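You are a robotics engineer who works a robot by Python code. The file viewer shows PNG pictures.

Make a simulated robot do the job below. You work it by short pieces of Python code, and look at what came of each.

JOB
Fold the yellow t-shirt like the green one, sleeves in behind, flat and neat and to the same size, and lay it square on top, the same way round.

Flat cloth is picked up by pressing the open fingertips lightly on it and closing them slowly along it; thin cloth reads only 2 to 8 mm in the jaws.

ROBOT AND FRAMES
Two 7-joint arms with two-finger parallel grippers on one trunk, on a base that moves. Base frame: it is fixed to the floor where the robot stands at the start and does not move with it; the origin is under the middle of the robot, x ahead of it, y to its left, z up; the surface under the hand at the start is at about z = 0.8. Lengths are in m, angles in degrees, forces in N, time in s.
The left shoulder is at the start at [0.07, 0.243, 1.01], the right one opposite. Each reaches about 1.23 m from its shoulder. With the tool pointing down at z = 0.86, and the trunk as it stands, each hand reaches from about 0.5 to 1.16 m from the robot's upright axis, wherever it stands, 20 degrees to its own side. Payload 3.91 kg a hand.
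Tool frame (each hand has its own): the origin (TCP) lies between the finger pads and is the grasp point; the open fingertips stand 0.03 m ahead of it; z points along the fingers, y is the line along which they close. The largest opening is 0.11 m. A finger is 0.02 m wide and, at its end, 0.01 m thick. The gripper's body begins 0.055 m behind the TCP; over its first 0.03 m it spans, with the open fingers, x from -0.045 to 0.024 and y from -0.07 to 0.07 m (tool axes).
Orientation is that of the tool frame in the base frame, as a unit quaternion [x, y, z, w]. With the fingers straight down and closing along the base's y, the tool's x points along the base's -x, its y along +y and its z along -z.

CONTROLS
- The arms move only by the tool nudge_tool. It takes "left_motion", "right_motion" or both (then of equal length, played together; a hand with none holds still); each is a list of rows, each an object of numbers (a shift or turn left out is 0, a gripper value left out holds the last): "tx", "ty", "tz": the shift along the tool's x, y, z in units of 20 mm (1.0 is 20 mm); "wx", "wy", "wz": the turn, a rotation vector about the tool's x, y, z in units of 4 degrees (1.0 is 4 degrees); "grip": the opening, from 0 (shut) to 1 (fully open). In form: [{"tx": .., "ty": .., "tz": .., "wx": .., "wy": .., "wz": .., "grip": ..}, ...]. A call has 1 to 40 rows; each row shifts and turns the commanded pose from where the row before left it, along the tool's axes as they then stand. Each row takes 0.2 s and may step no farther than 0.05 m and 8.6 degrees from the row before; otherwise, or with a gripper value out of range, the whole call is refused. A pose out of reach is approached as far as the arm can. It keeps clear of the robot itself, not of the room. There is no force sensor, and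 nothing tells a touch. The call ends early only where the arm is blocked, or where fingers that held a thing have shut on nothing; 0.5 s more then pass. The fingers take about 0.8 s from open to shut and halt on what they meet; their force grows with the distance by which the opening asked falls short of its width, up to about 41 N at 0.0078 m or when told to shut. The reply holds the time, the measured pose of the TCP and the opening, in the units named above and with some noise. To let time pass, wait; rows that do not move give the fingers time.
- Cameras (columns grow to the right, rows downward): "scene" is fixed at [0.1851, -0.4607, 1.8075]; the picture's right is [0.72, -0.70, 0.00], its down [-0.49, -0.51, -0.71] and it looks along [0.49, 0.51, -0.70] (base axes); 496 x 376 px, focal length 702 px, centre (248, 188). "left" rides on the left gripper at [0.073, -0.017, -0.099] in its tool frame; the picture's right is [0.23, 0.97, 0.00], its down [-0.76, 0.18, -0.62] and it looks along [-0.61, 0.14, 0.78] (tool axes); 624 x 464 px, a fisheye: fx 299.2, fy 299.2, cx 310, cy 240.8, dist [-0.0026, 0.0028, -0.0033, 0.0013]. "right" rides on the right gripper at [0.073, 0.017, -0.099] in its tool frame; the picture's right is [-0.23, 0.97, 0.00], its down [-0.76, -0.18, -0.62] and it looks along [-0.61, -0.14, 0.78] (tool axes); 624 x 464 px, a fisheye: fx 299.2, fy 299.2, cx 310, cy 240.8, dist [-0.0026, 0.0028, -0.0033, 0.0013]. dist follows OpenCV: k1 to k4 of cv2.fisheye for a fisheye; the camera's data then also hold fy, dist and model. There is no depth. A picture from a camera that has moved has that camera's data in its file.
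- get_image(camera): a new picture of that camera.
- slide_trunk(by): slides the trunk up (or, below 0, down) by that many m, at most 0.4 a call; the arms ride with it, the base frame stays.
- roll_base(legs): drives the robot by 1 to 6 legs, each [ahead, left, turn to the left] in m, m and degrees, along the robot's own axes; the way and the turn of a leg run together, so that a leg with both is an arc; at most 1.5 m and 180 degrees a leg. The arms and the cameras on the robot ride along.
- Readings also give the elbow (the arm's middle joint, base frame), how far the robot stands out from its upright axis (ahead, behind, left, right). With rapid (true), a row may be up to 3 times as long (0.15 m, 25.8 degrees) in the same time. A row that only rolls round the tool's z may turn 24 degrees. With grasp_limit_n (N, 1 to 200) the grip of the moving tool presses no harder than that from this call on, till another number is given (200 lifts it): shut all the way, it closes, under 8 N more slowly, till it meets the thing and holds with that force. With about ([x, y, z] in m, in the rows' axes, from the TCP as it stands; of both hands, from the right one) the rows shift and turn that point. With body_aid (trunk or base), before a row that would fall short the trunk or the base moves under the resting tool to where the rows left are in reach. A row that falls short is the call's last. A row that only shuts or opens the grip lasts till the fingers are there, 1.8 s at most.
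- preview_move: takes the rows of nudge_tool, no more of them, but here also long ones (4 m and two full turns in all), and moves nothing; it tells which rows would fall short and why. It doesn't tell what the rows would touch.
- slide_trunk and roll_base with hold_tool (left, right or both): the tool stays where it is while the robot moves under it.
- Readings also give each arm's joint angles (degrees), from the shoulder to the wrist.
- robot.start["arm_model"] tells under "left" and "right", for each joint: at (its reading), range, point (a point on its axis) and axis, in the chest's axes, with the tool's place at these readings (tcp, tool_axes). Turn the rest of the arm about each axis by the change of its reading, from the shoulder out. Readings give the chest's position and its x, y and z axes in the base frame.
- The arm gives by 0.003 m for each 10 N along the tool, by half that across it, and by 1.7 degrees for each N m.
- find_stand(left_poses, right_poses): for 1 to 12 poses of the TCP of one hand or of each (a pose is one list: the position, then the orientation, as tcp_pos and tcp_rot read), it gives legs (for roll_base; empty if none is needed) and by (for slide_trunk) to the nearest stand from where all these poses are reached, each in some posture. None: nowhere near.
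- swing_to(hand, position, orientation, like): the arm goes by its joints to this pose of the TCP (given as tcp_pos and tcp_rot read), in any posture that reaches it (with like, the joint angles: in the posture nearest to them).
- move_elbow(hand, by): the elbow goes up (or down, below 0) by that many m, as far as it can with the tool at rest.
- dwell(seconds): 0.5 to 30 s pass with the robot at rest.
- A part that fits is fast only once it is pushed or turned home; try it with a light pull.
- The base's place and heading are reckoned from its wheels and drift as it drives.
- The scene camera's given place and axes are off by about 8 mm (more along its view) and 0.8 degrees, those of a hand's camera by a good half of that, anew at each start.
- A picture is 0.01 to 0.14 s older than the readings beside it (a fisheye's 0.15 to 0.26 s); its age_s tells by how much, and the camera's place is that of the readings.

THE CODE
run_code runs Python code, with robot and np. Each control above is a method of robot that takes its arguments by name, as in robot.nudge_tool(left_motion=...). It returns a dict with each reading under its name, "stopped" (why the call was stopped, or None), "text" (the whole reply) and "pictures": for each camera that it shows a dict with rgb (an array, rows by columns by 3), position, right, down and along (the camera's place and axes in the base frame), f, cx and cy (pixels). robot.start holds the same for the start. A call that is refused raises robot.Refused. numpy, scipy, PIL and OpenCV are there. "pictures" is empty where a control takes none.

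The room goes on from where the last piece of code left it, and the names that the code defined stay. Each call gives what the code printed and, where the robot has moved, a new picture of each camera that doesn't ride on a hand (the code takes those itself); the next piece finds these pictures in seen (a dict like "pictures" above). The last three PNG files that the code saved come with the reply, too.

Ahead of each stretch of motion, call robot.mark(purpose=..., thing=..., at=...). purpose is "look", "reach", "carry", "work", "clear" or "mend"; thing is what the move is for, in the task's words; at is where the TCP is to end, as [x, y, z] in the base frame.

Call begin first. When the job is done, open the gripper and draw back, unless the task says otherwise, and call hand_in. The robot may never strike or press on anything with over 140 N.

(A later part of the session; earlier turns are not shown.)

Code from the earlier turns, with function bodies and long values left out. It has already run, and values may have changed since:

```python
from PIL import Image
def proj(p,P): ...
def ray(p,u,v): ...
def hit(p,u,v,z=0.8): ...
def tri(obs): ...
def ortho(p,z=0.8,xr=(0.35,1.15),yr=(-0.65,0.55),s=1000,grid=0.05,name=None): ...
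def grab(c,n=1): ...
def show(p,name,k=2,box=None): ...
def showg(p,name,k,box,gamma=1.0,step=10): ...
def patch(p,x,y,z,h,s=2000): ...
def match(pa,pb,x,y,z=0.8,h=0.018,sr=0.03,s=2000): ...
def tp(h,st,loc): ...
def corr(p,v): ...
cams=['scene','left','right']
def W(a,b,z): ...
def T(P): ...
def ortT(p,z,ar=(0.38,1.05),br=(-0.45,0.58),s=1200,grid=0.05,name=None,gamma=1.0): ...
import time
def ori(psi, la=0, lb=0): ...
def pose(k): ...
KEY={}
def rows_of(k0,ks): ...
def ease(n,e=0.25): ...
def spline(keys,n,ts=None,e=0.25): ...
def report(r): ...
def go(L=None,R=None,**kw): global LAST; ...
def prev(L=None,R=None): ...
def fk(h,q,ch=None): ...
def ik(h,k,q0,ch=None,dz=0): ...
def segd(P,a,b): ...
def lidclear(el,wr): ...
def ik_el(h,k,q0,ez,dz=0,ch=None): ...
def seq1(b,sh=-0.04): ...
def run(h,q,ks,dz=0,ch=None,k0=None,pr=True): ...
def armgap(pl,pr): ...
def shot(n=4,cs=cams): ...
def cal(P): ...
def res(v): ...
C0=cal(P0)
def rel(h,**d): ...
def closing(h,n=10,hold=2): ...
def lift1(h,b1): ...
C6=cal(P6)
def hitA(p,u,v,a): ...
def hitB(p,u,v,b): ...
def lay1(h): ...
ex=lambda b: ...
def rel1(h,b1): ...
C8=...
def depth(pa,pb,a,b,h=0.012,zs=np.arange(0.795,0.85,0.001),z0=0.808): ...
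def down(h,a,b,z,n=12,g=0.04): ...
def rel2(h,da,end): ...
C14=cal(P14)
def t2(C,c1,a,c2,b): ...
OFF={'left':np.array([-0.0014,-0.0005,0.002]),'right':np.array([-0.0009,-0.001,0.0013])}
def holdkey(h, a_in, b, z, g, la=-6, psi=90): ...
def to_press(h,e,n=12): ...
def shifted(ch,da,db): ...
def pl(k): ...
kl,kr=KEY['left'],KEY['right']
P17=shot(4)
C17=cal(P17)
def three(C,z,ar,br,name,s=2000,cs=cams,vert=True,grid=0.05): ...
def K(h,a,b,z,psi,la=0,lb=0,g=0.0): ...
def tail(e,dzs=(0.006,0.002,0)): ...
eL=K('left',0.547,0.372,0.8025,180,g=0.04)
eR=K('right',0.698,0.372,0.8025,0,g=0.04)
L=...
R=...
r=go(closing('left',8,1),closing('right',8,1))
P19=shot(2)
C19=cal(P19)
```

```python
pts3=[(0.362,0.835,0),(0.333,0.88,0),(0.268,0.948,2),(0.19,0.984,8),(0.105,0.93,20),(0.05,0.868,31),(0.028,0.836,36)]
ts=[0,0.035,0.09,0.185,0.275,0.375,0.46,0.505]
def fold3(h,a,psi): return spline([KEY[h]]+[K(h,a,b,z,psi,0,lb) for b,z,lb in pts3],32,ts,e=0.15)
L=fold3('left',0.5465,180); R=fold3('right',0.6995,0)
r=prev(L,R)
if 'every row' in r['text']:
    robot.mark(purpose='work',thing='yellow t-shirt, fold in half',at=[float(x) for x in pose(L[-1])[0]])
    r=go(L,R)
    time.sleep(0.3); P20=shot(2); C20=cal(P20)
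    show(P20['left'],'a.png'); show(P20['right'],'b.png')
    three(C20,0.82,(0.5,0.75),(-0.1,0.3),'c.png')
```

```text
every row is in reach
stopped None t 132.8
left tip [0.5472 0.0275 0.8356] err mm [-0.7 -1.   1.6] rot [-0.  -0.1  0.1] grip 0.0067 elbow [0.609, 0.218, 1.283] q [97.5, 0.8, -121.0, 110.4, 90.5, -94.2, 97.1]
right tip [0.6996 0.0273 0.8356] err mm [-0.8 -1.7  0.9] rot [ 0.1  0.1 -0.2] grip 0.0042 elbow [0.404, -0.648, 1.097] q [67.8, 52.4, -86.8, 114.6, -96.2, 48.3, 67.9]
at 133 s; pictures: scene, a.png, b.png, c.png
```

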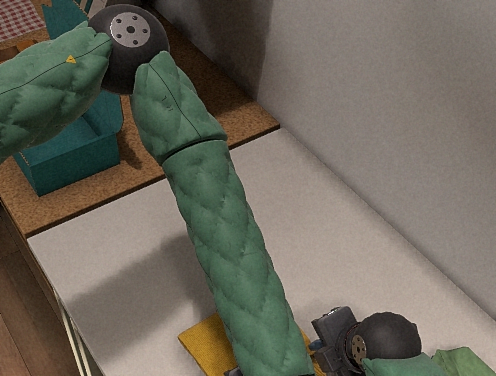

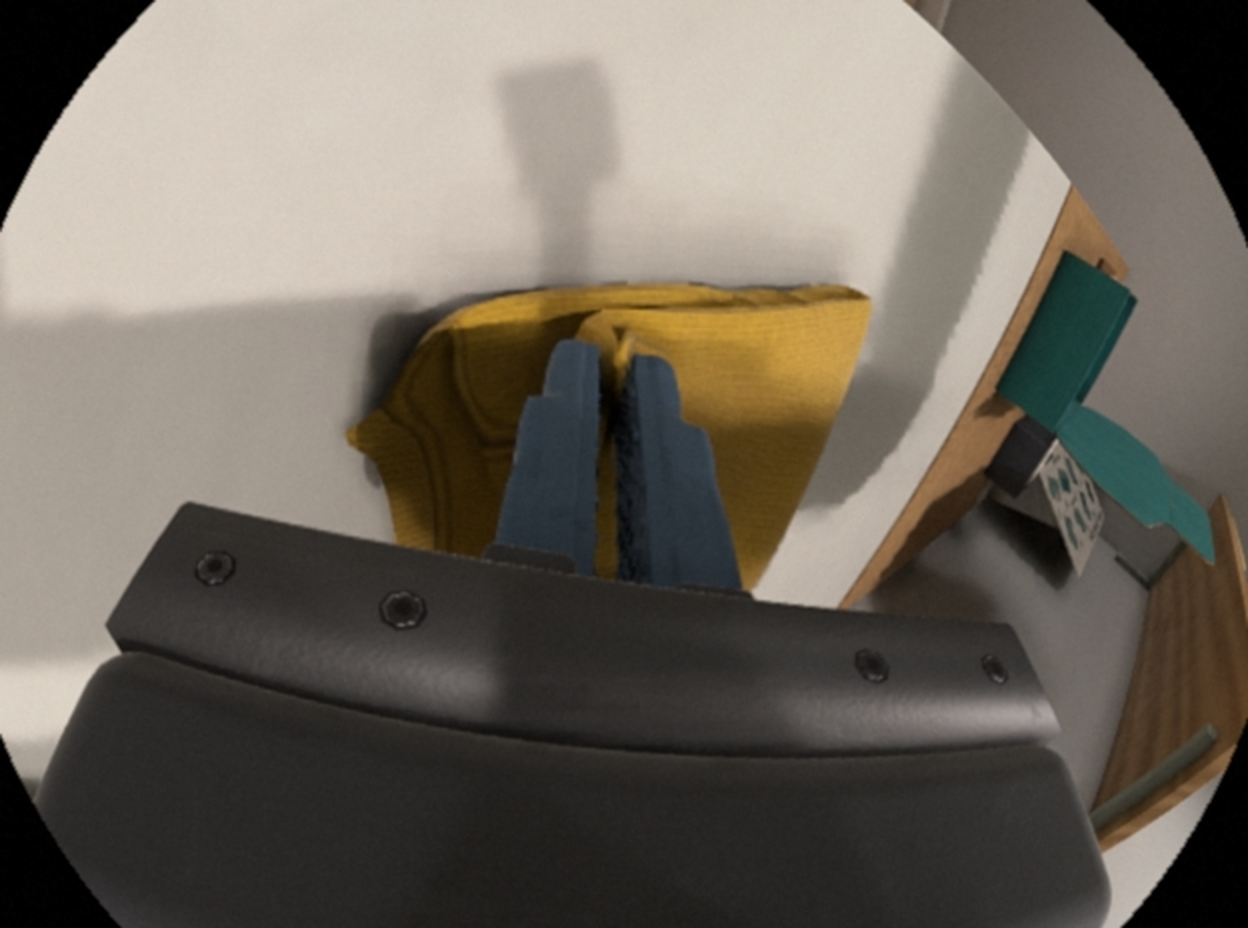

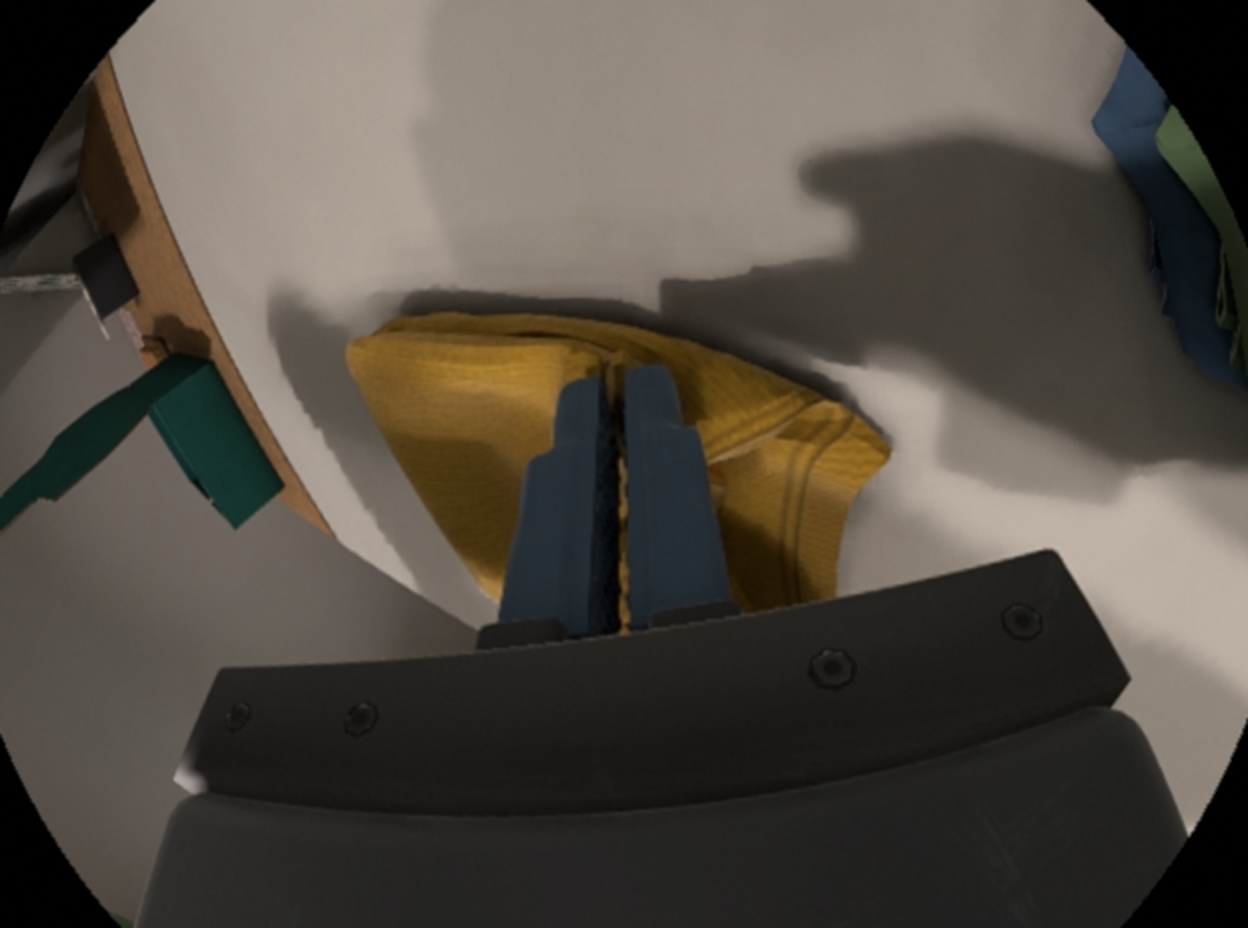

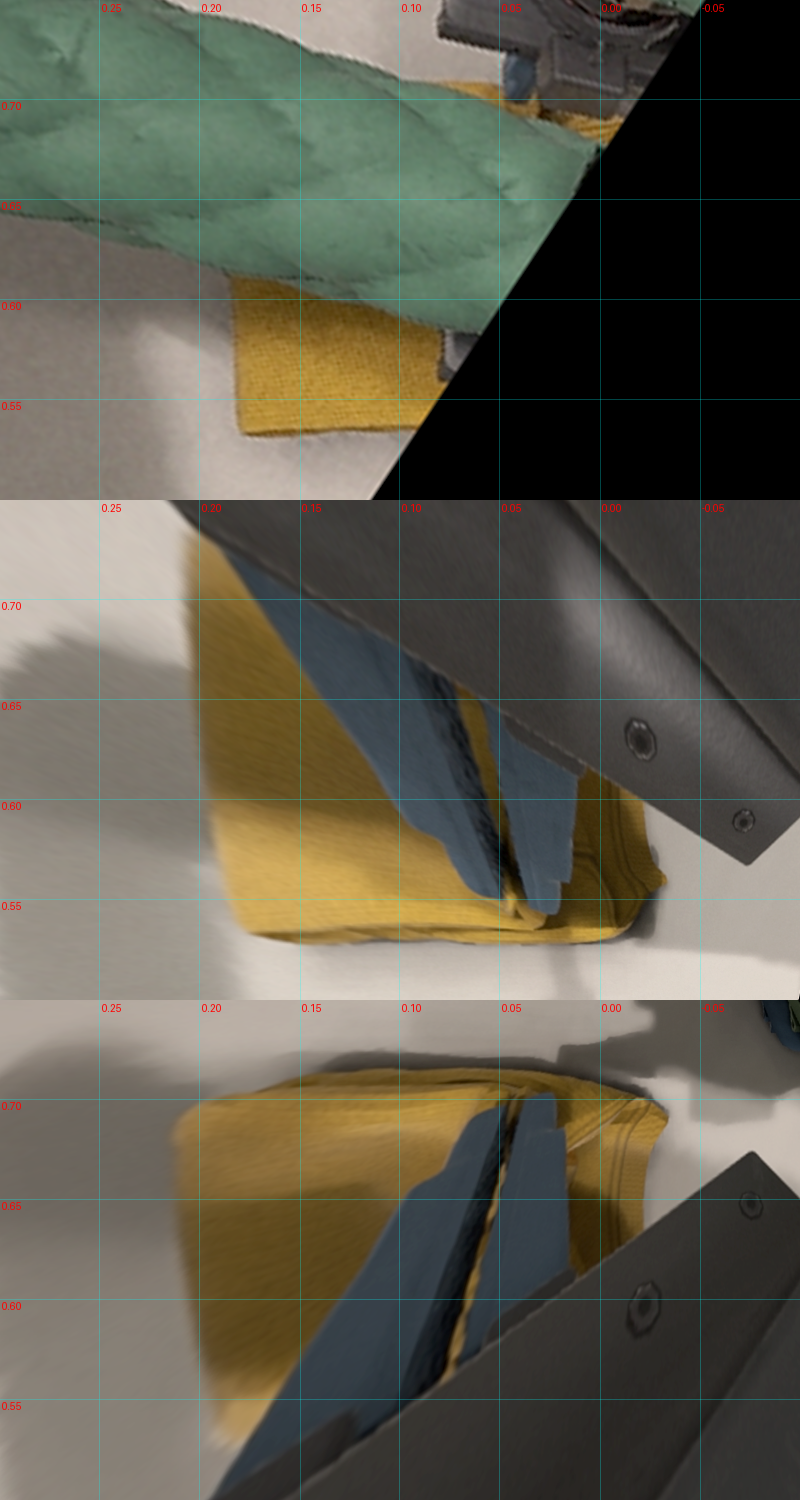

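```python
P20=shot(6); C20=cal(P20)
print('near fold corner',t2(C20,'left',(434,148),'scene',(178,337)))
print('far fold corner',t2(C20,'right',(174,176),'left',(376,296)))
for z in (0.803,0.808,0.813):
    print(z,'tips',T(hit(C20['left'],173.5,217.5,z)).round(3),T(hit(C20['right'],445,226,z)).round(3),'shoulders',T(hit(C20['left'],215,164,z)).round(3),T(hit(C20['right'],420,203,z)).round(3))
for a in (0.70,0.705): print('far corner',hitA(C20['right'],174,176,a).round(3))
showg(P20['left'],'a.png',4,(160,120,450,310),0.7); showg(P20['right'],'b.png',4,(160,130,460,320),0.7)
```

```text
near fold corner (array([0.534 , 0.1782, 0.818 ]), np.float64(0.3))
far fold corner (array([0.7036, 0.1713, 0.8342]), np.float64(0.9))
0.803 tips [ 0.572 -0.029  0.803] [ 0.678 -0.03   0.803] shoulders [ 0.545 -0.006  0.803] [ 0.689 -0.016  0.803]
0.808 tips [ 0.569 -0.03   0.808] [ 0.681 -0.031  0.808] shoulders [ 0.542 -0.008  0.808] [ 0.692 -0.018  0.808]
0.813 tips [ 0.565 -0.031  0.813] [ 0.685 -0.032  0.813] shoulders [ 0.539 -0.01   0.813] [ 0.696 -0.02   0.813]
far corner [0.7   0.183 0.829]
far corner [0.705 0.166 0.835]
at 133 s; pictures: a.png, b.png
```

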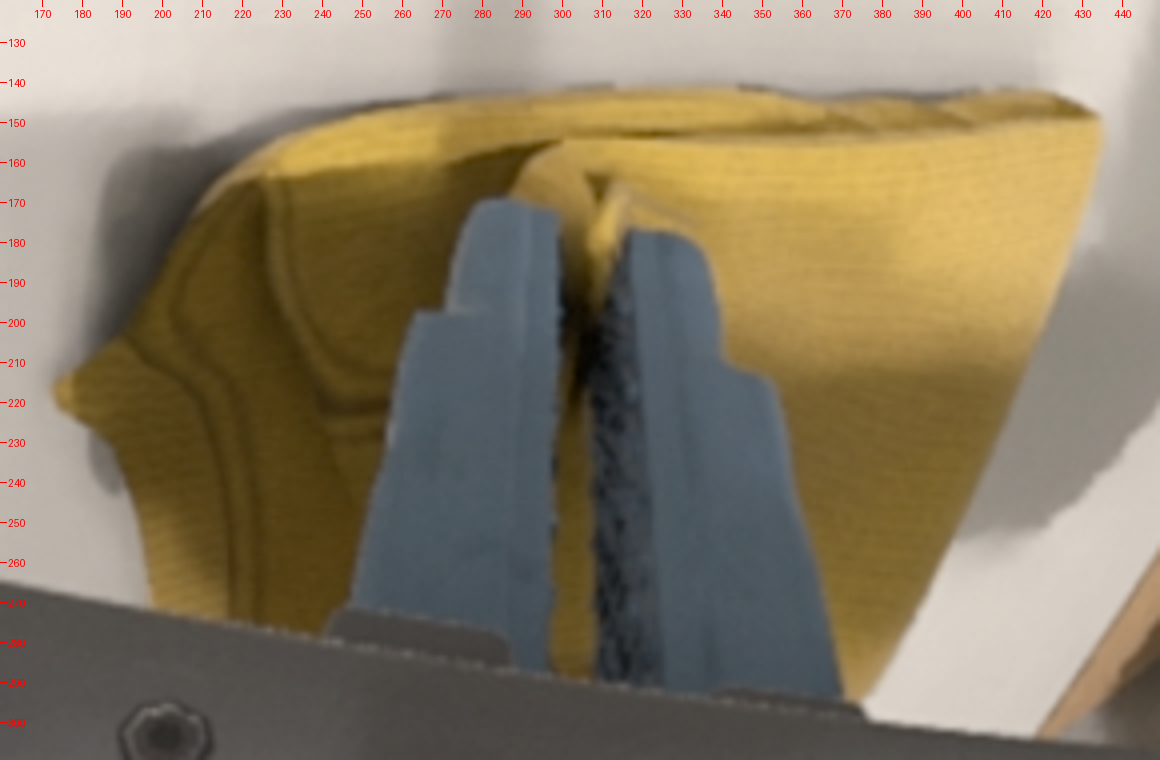

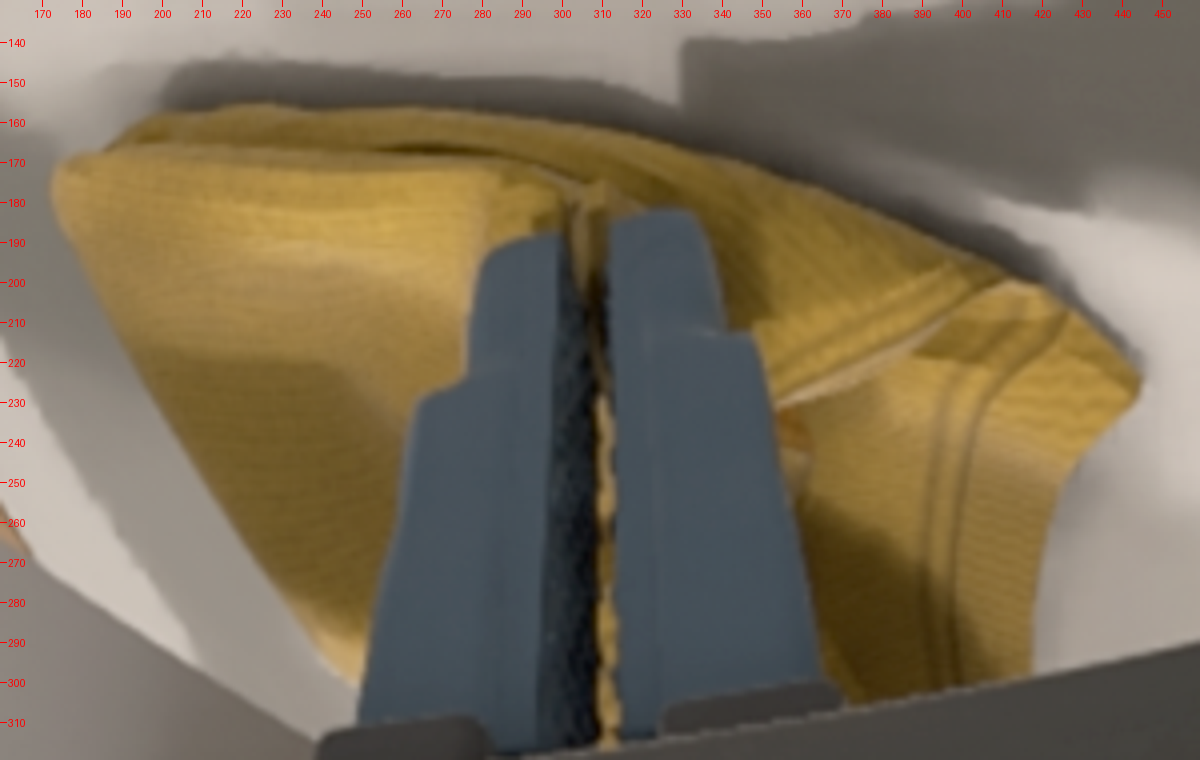

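```python
def rel3(h):
    k=KEY[h].copy(); k[6]=0.02
    k1=k.copy(); k1[1]-=0.022; k1[2]-=0.002
    k2=k.copy(); k2[1]-=0.046; k2[2]-=0.001; k2[5]=34
    k3=k2.copy(); k3[1]-=0.006; k3[2]+=0.045; k3[5]=22; k3[6]=0.026
    k4=k.copy(); k4[1]=0.06; k4[2]=0.93; k4[5]=0; k4[6]=0.04
    return [k]*2+spline([k,k1,k2,k3,k4],19,[0,0.2,0.42,0.62,1],e=0.15)
L,R=rel3('left'),rel3('right')
r=prev(L,R)
if 'every row' in r['text']:
    robot.mark(purpose='clear',thing='yellow t-shirt, half fold',at=[float(x) for x in pose(L[-1])[0]])
    r=go(L,R)
    time.sleep(0.3); P21=shot(5); C21=cal(P21); S21=r
    show(P21['left'],'a.png'); show(P21['right'],'b.png')
    three(C21,0.825,(0.5,0.75),(-0.1,0.3),'c.png')
```

```text
every row is in reach
stopped None t 137.7
left tip [0.5471 0.0592 0.9318] err mm [-0.8 -0.9  1.8] rot [-0.2 -0.1  0.1] grip 0.0398 elbow [0.571, 0.44, 1.292] q [98.2, 25.1, -107.2, 124.5, 87.8, -74.8, 88.1]
right tip [0.6994 0.059  0.9308] err mm [-0.9 -0.9  0.8] rot [-0.1 -0.2  0.1] grip 0.0402 elbow [0.522, -0.539, 1.192] q [85.3, 37.1, -92.4, 111.8, -95.8, 86.6, 85.6]
at 138 s; pictures: scene, a.png, b.png, c.png
```

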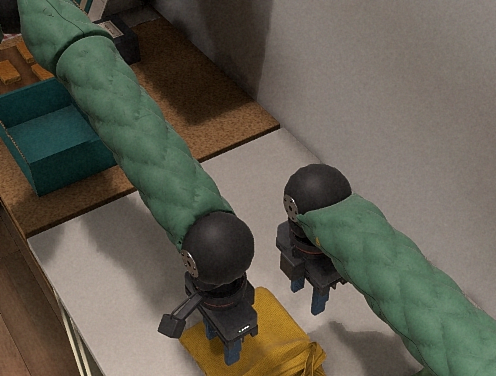

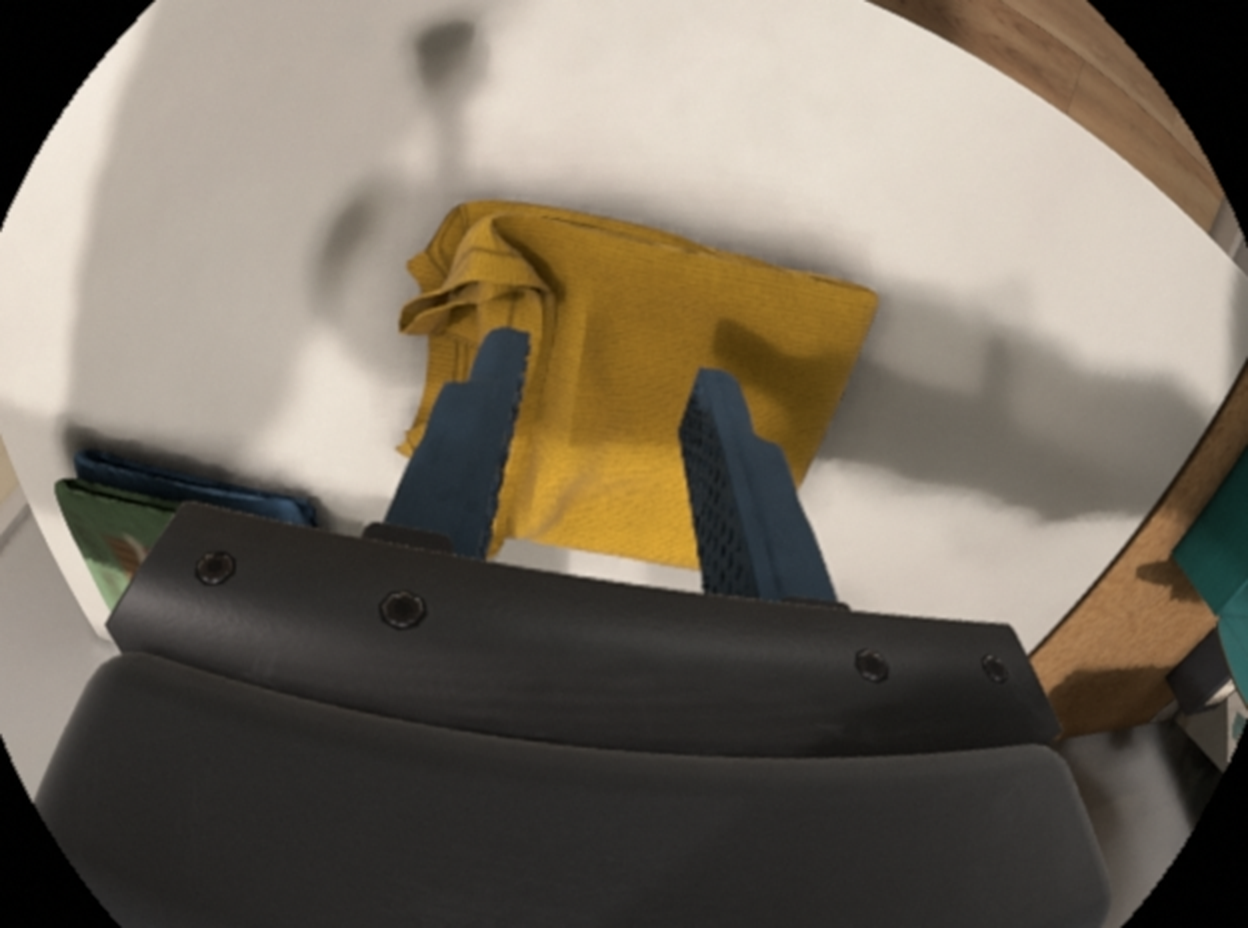

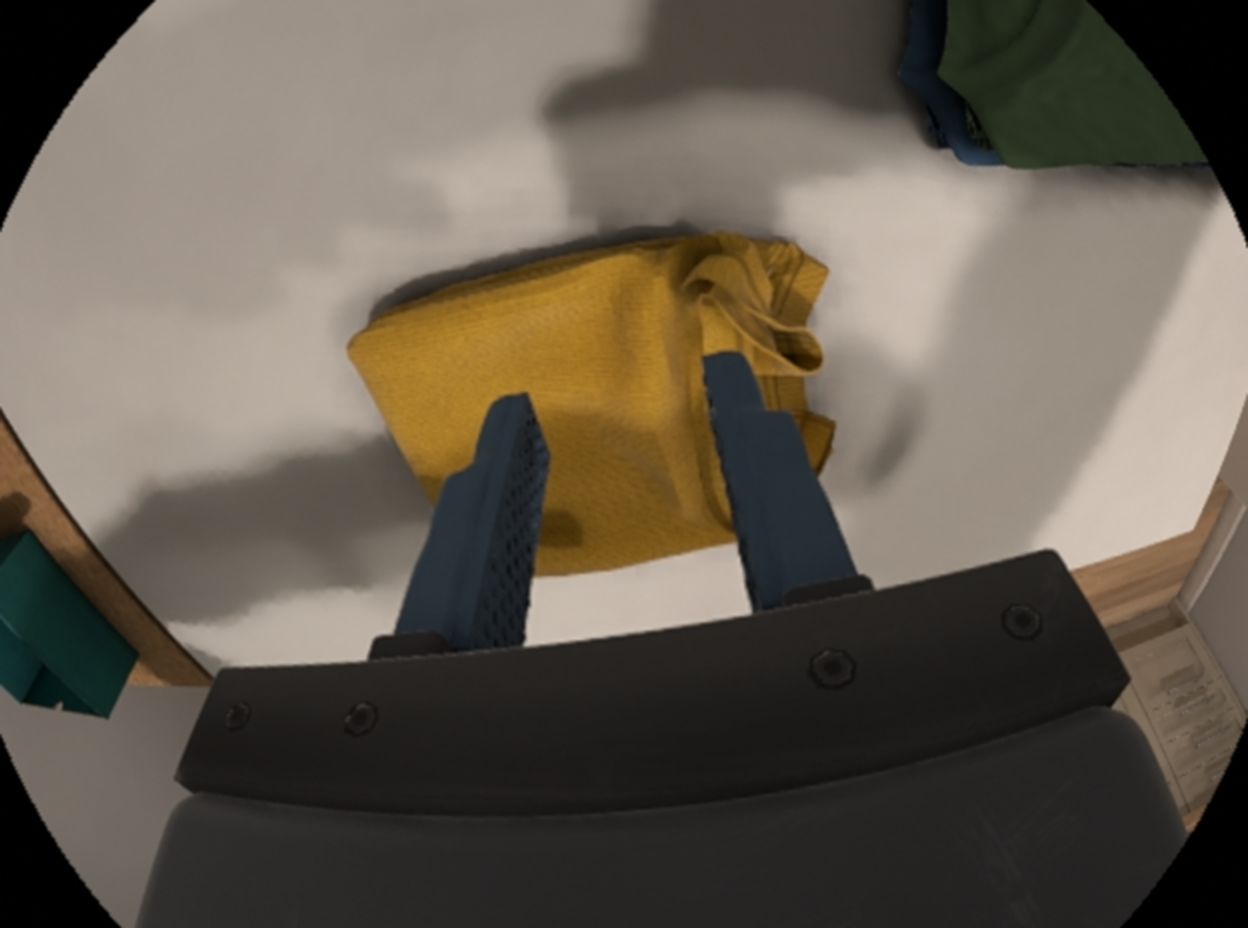

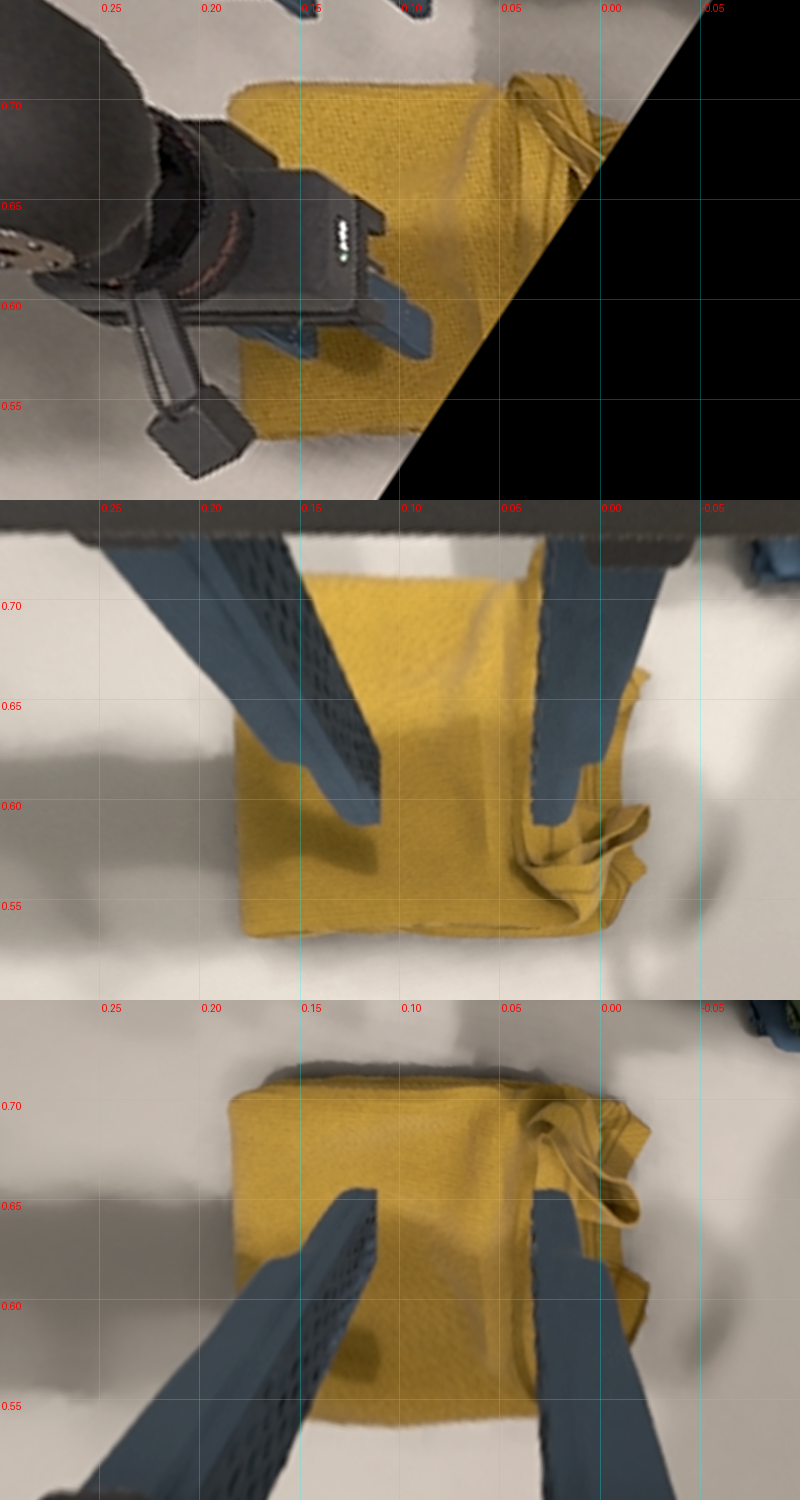

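```python
def holdb(h,a,b_in,z,g,psi,la,lb=-7):
    y=T(ori(psi,la,lb).apply([0,1,0])); y=y*np.sign(y[1])
    return np.array([*(np.array([a,b_in,z])-y*g/2-OFF[h]),psi,la,lb,g])
HL=dict(a=0.562,b_in=0.078,z=0.811,psi=180,la=4); HR=dict(a=0.683,b_in=0.078,z=0.811,psi=0,la=-4)
def dn(h,e,n=8):
    k=KEY[h]; m=e.copy(); m[2]=0.87; u=e.copy(); u[2]+=0.012
    return spline([k,m,u],n,[0,0.6,1],e=0.3)+tail(e)
L=dn('left',holdb('left',g=0.012,**HL)); R=dn('right',holdb('right',g=0.012,**HR))
r=prev(L+[holdb('left',g=0.10,**HL)],R+[holdb('right',g=0.10,**HR)])
if 'every row' in r['text']:
    robot.mark(purpose='mend',thing='yellow t-shirt, curled hem',at=[float(x) for x in pose(L[-1])[0]])
    r=go(L,R)
    time.sleep(0.3); P22=shot(1)
    show(P22['left'],'a.png'); show(P22['right'],'b.png')
```

```text
every row is in reach
stopped None t 140.4
left tip [0.562  0.0725 0.8126] err mm [-1.3 -0.2  2.9] rot [-0.2  0.  -0. ] grip 0.0114 elbow [0.562, 0.469, 1.205] q [88.6, 28.3, -112.4, 122.2, 71.6, -64.3, 87.3]
right tip [0.6825 0.0726 0.8129] err mm [-1.5 -0.5  2.5] rot [ 0.1  0.  -0.3] grip 0.0122 elbow [0.541, -0.495, 1.139] q [79.7, 31.7, -98.4, 105.9, -99.5, 86.3, 85.8]
at 141 s; pictures: scene, a.png, b.png
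```

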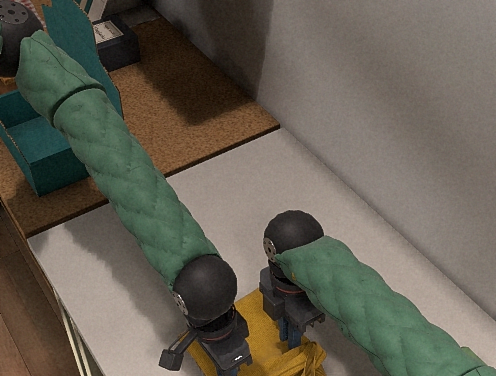

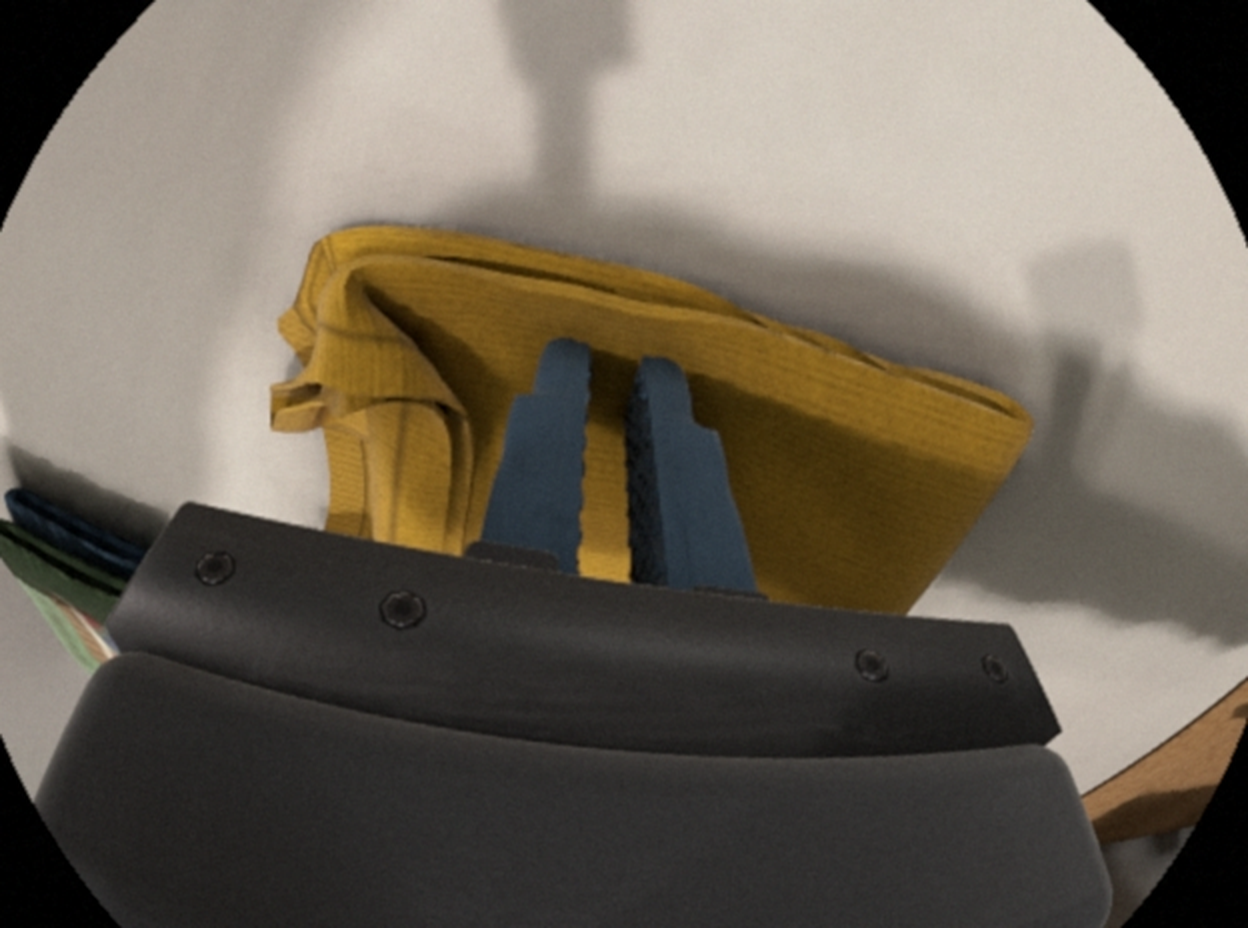

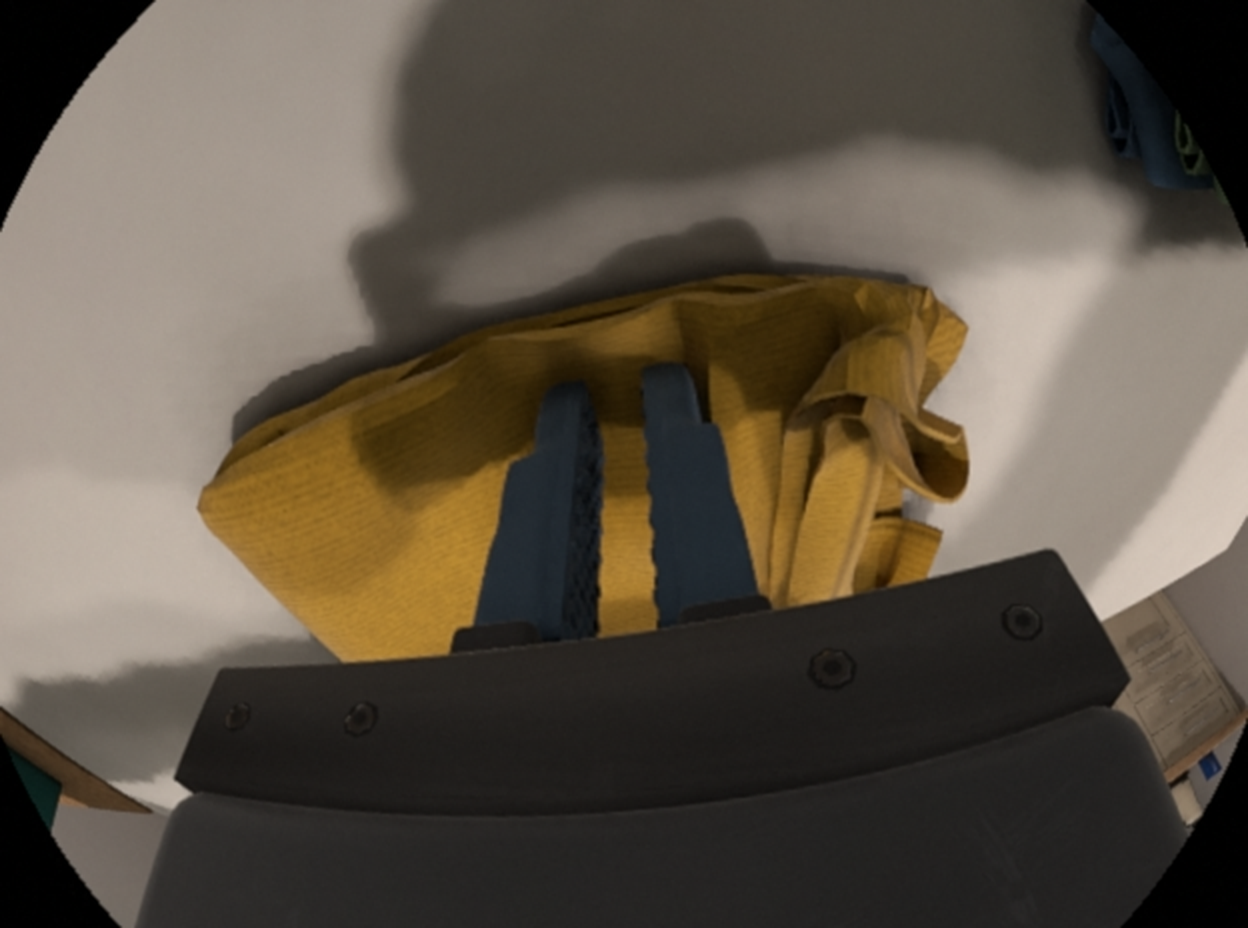

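```python
gs=np.linspace(0.012,0.106,15)[1:]
L=[holdb('left',g=g,**HL) for g in gs]; R=[holdb('right',g=g,**HR) for g in gs]
robot.mark(purpose='mend',thing='yellow t-shirt, smooth the hem',at=[float(x) for x in pose(L[-1])[0]])
r=go(L,R)
time.sleep(0.3); P23=shot(2)
show(P23['left'],'a.png'); show(P23['right'],'b.png')
```

```text
stopped None t 143.9
left tip [0.5618 0.0248 0.818 ] err mm [-1.2 -1.3  2.6] rot [-0.3 -0.1 -0. ] grip 0.1057 elbow [0.58, 0.423, 1.201] q [88.2, 23.2, -110.9, 120.5, 72.2, -65.7, 90.7]
right tip [0.6829 0.0259 0.8183] err mm [-1.5 -0.7  2.2] rot [0.4 0.1 0.1] grip 0.1059 elbow [0.517, -0.537, 1.145] q [79.9, 36.8, -98.3, 109.2, -99.9, 86.1, 84.3]
at 144 s; pictures: scene, a.png, b.png
```

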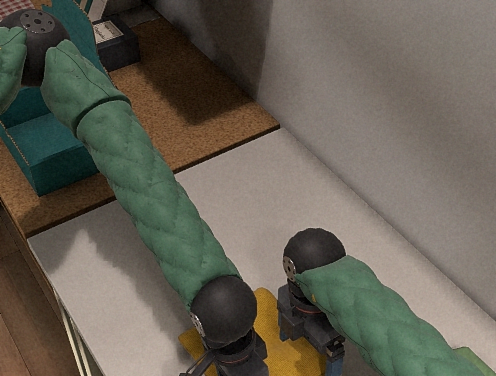

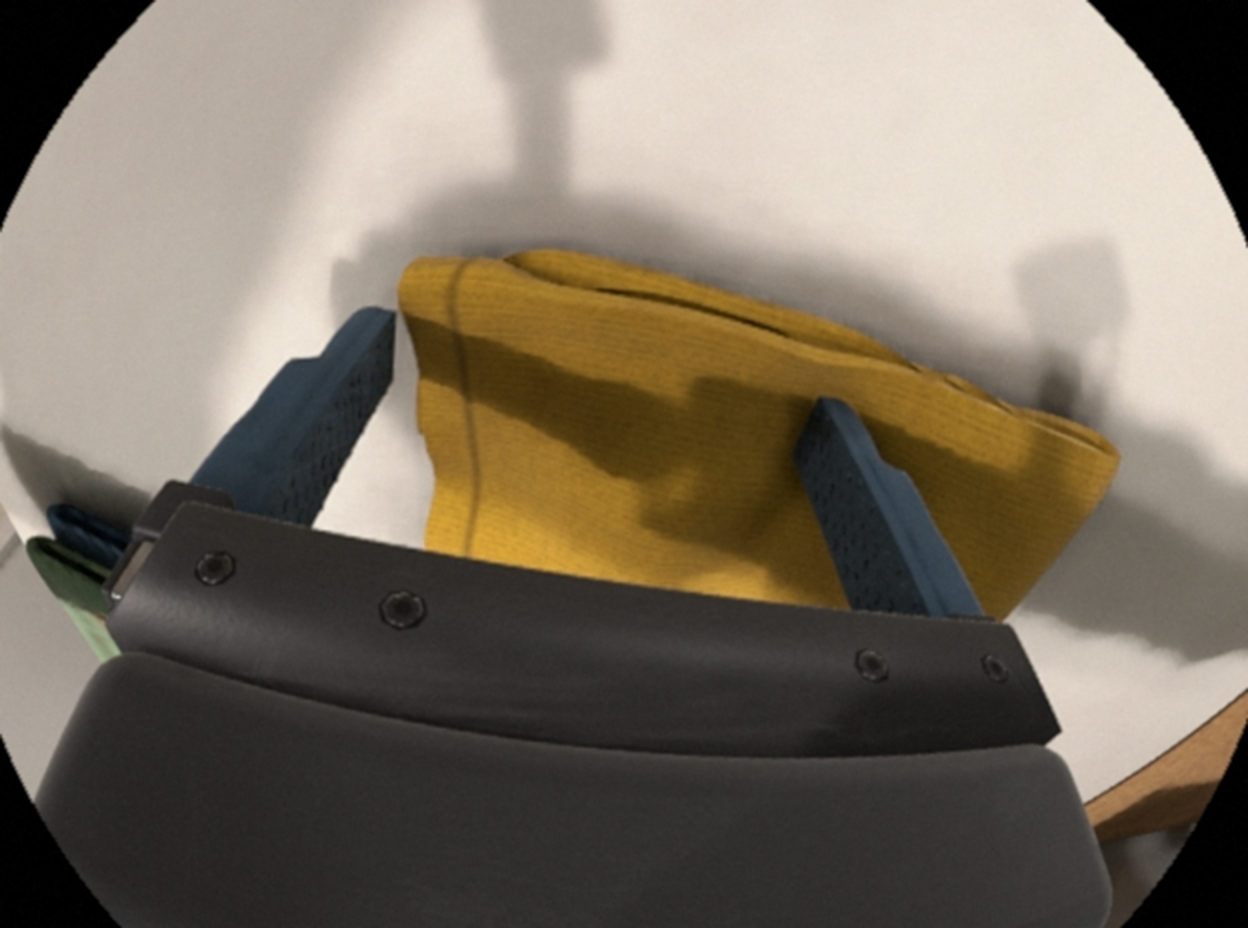

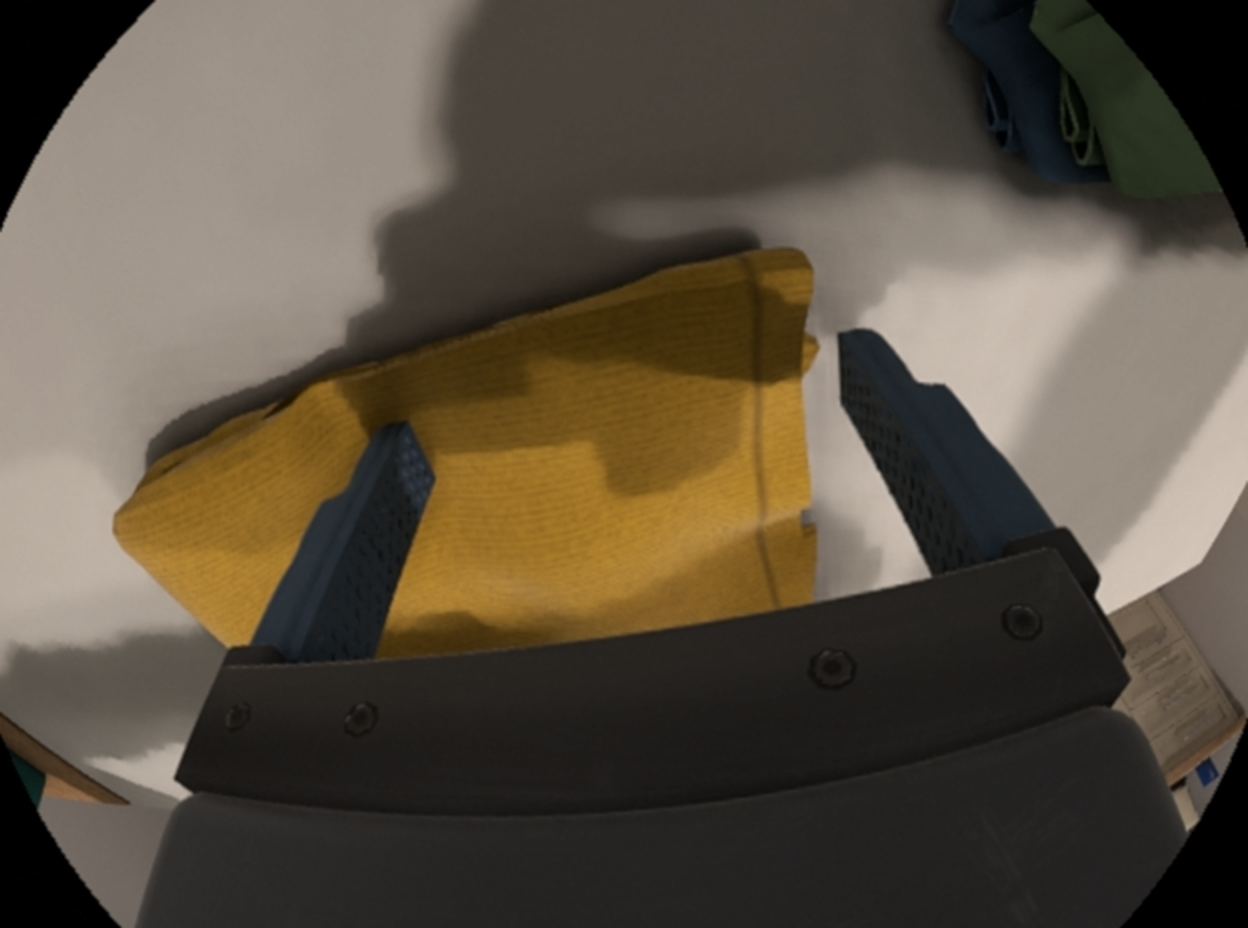

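```python
def up4(h,a,psi):
    k=KEY[h]; m=k.copy(); m[2]+=0.04; m[5]=-5
    return spline([k,m,K(h,a,0.14,0.905,psi,0,0,0.06)],11,[0,0.35,1])
L,R=up4('left',0.55,180),up4('right',0.695,0)
robot.mark(purpose='reach',thing='yellow t-shirt, fold edge',at=[float(x) for x in pose([0.546,0.17,0.81,180,0,0,0])[0]])
r=go(L,R); S24=r
time.sleep(0.3); P24=shot(5); C24=cal(P24)
three(C24,0.822,(0.5,0.75),(-0.1,0.3),'c.png',grid=0.02)
ims=[ortT(C,0.0,ar=(-0.8,1.2),br=(-2.2,0.4),s=230,grid=0.2,gamma=0.8) for C in [C0['right'],C6['right'],C14['right'],C8['right']]]
o=Image.new('RGB',(ims[0].width*2,ims[0].height*2))
for i,im in enumerate(ims): o.paste(im,((i%2)*im.width,(i//2)*im.height))
o.save('a.png')
o=Image.new('RGB',(1248,464)); o.paste(Image.fromarray(P24['left']['rgb']),(0,0)); o.paste(Image.fromarray(P24['right']['rgb']),(624,0)); o.save('b.png')
```

```text
stopped None t 147.3
left tip [0.5502 0.1388 0.9045] err mm [-1.2 -1.8  1.5] rot [-0.1  0.   0.1] grip 0.0595 elbow [0.537, 0.515, 1.273] q [96.5, 33.9, -109.8, 126.4, 84.0, -74.0, 81.9]
right tip [0.6946 0.1386 0.9043] err mm [-1.2 -2.3  0.6] rot [-0.1 -0.1  0.1] grip 0.0598 elbow [0.559, -0.469, 1.174] q [83.3, 28.7, -92.9, 106.4, -97.9, 85.8, 88.7]
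at 147 s; pictures: scene, c.png, a.png, b.png
```

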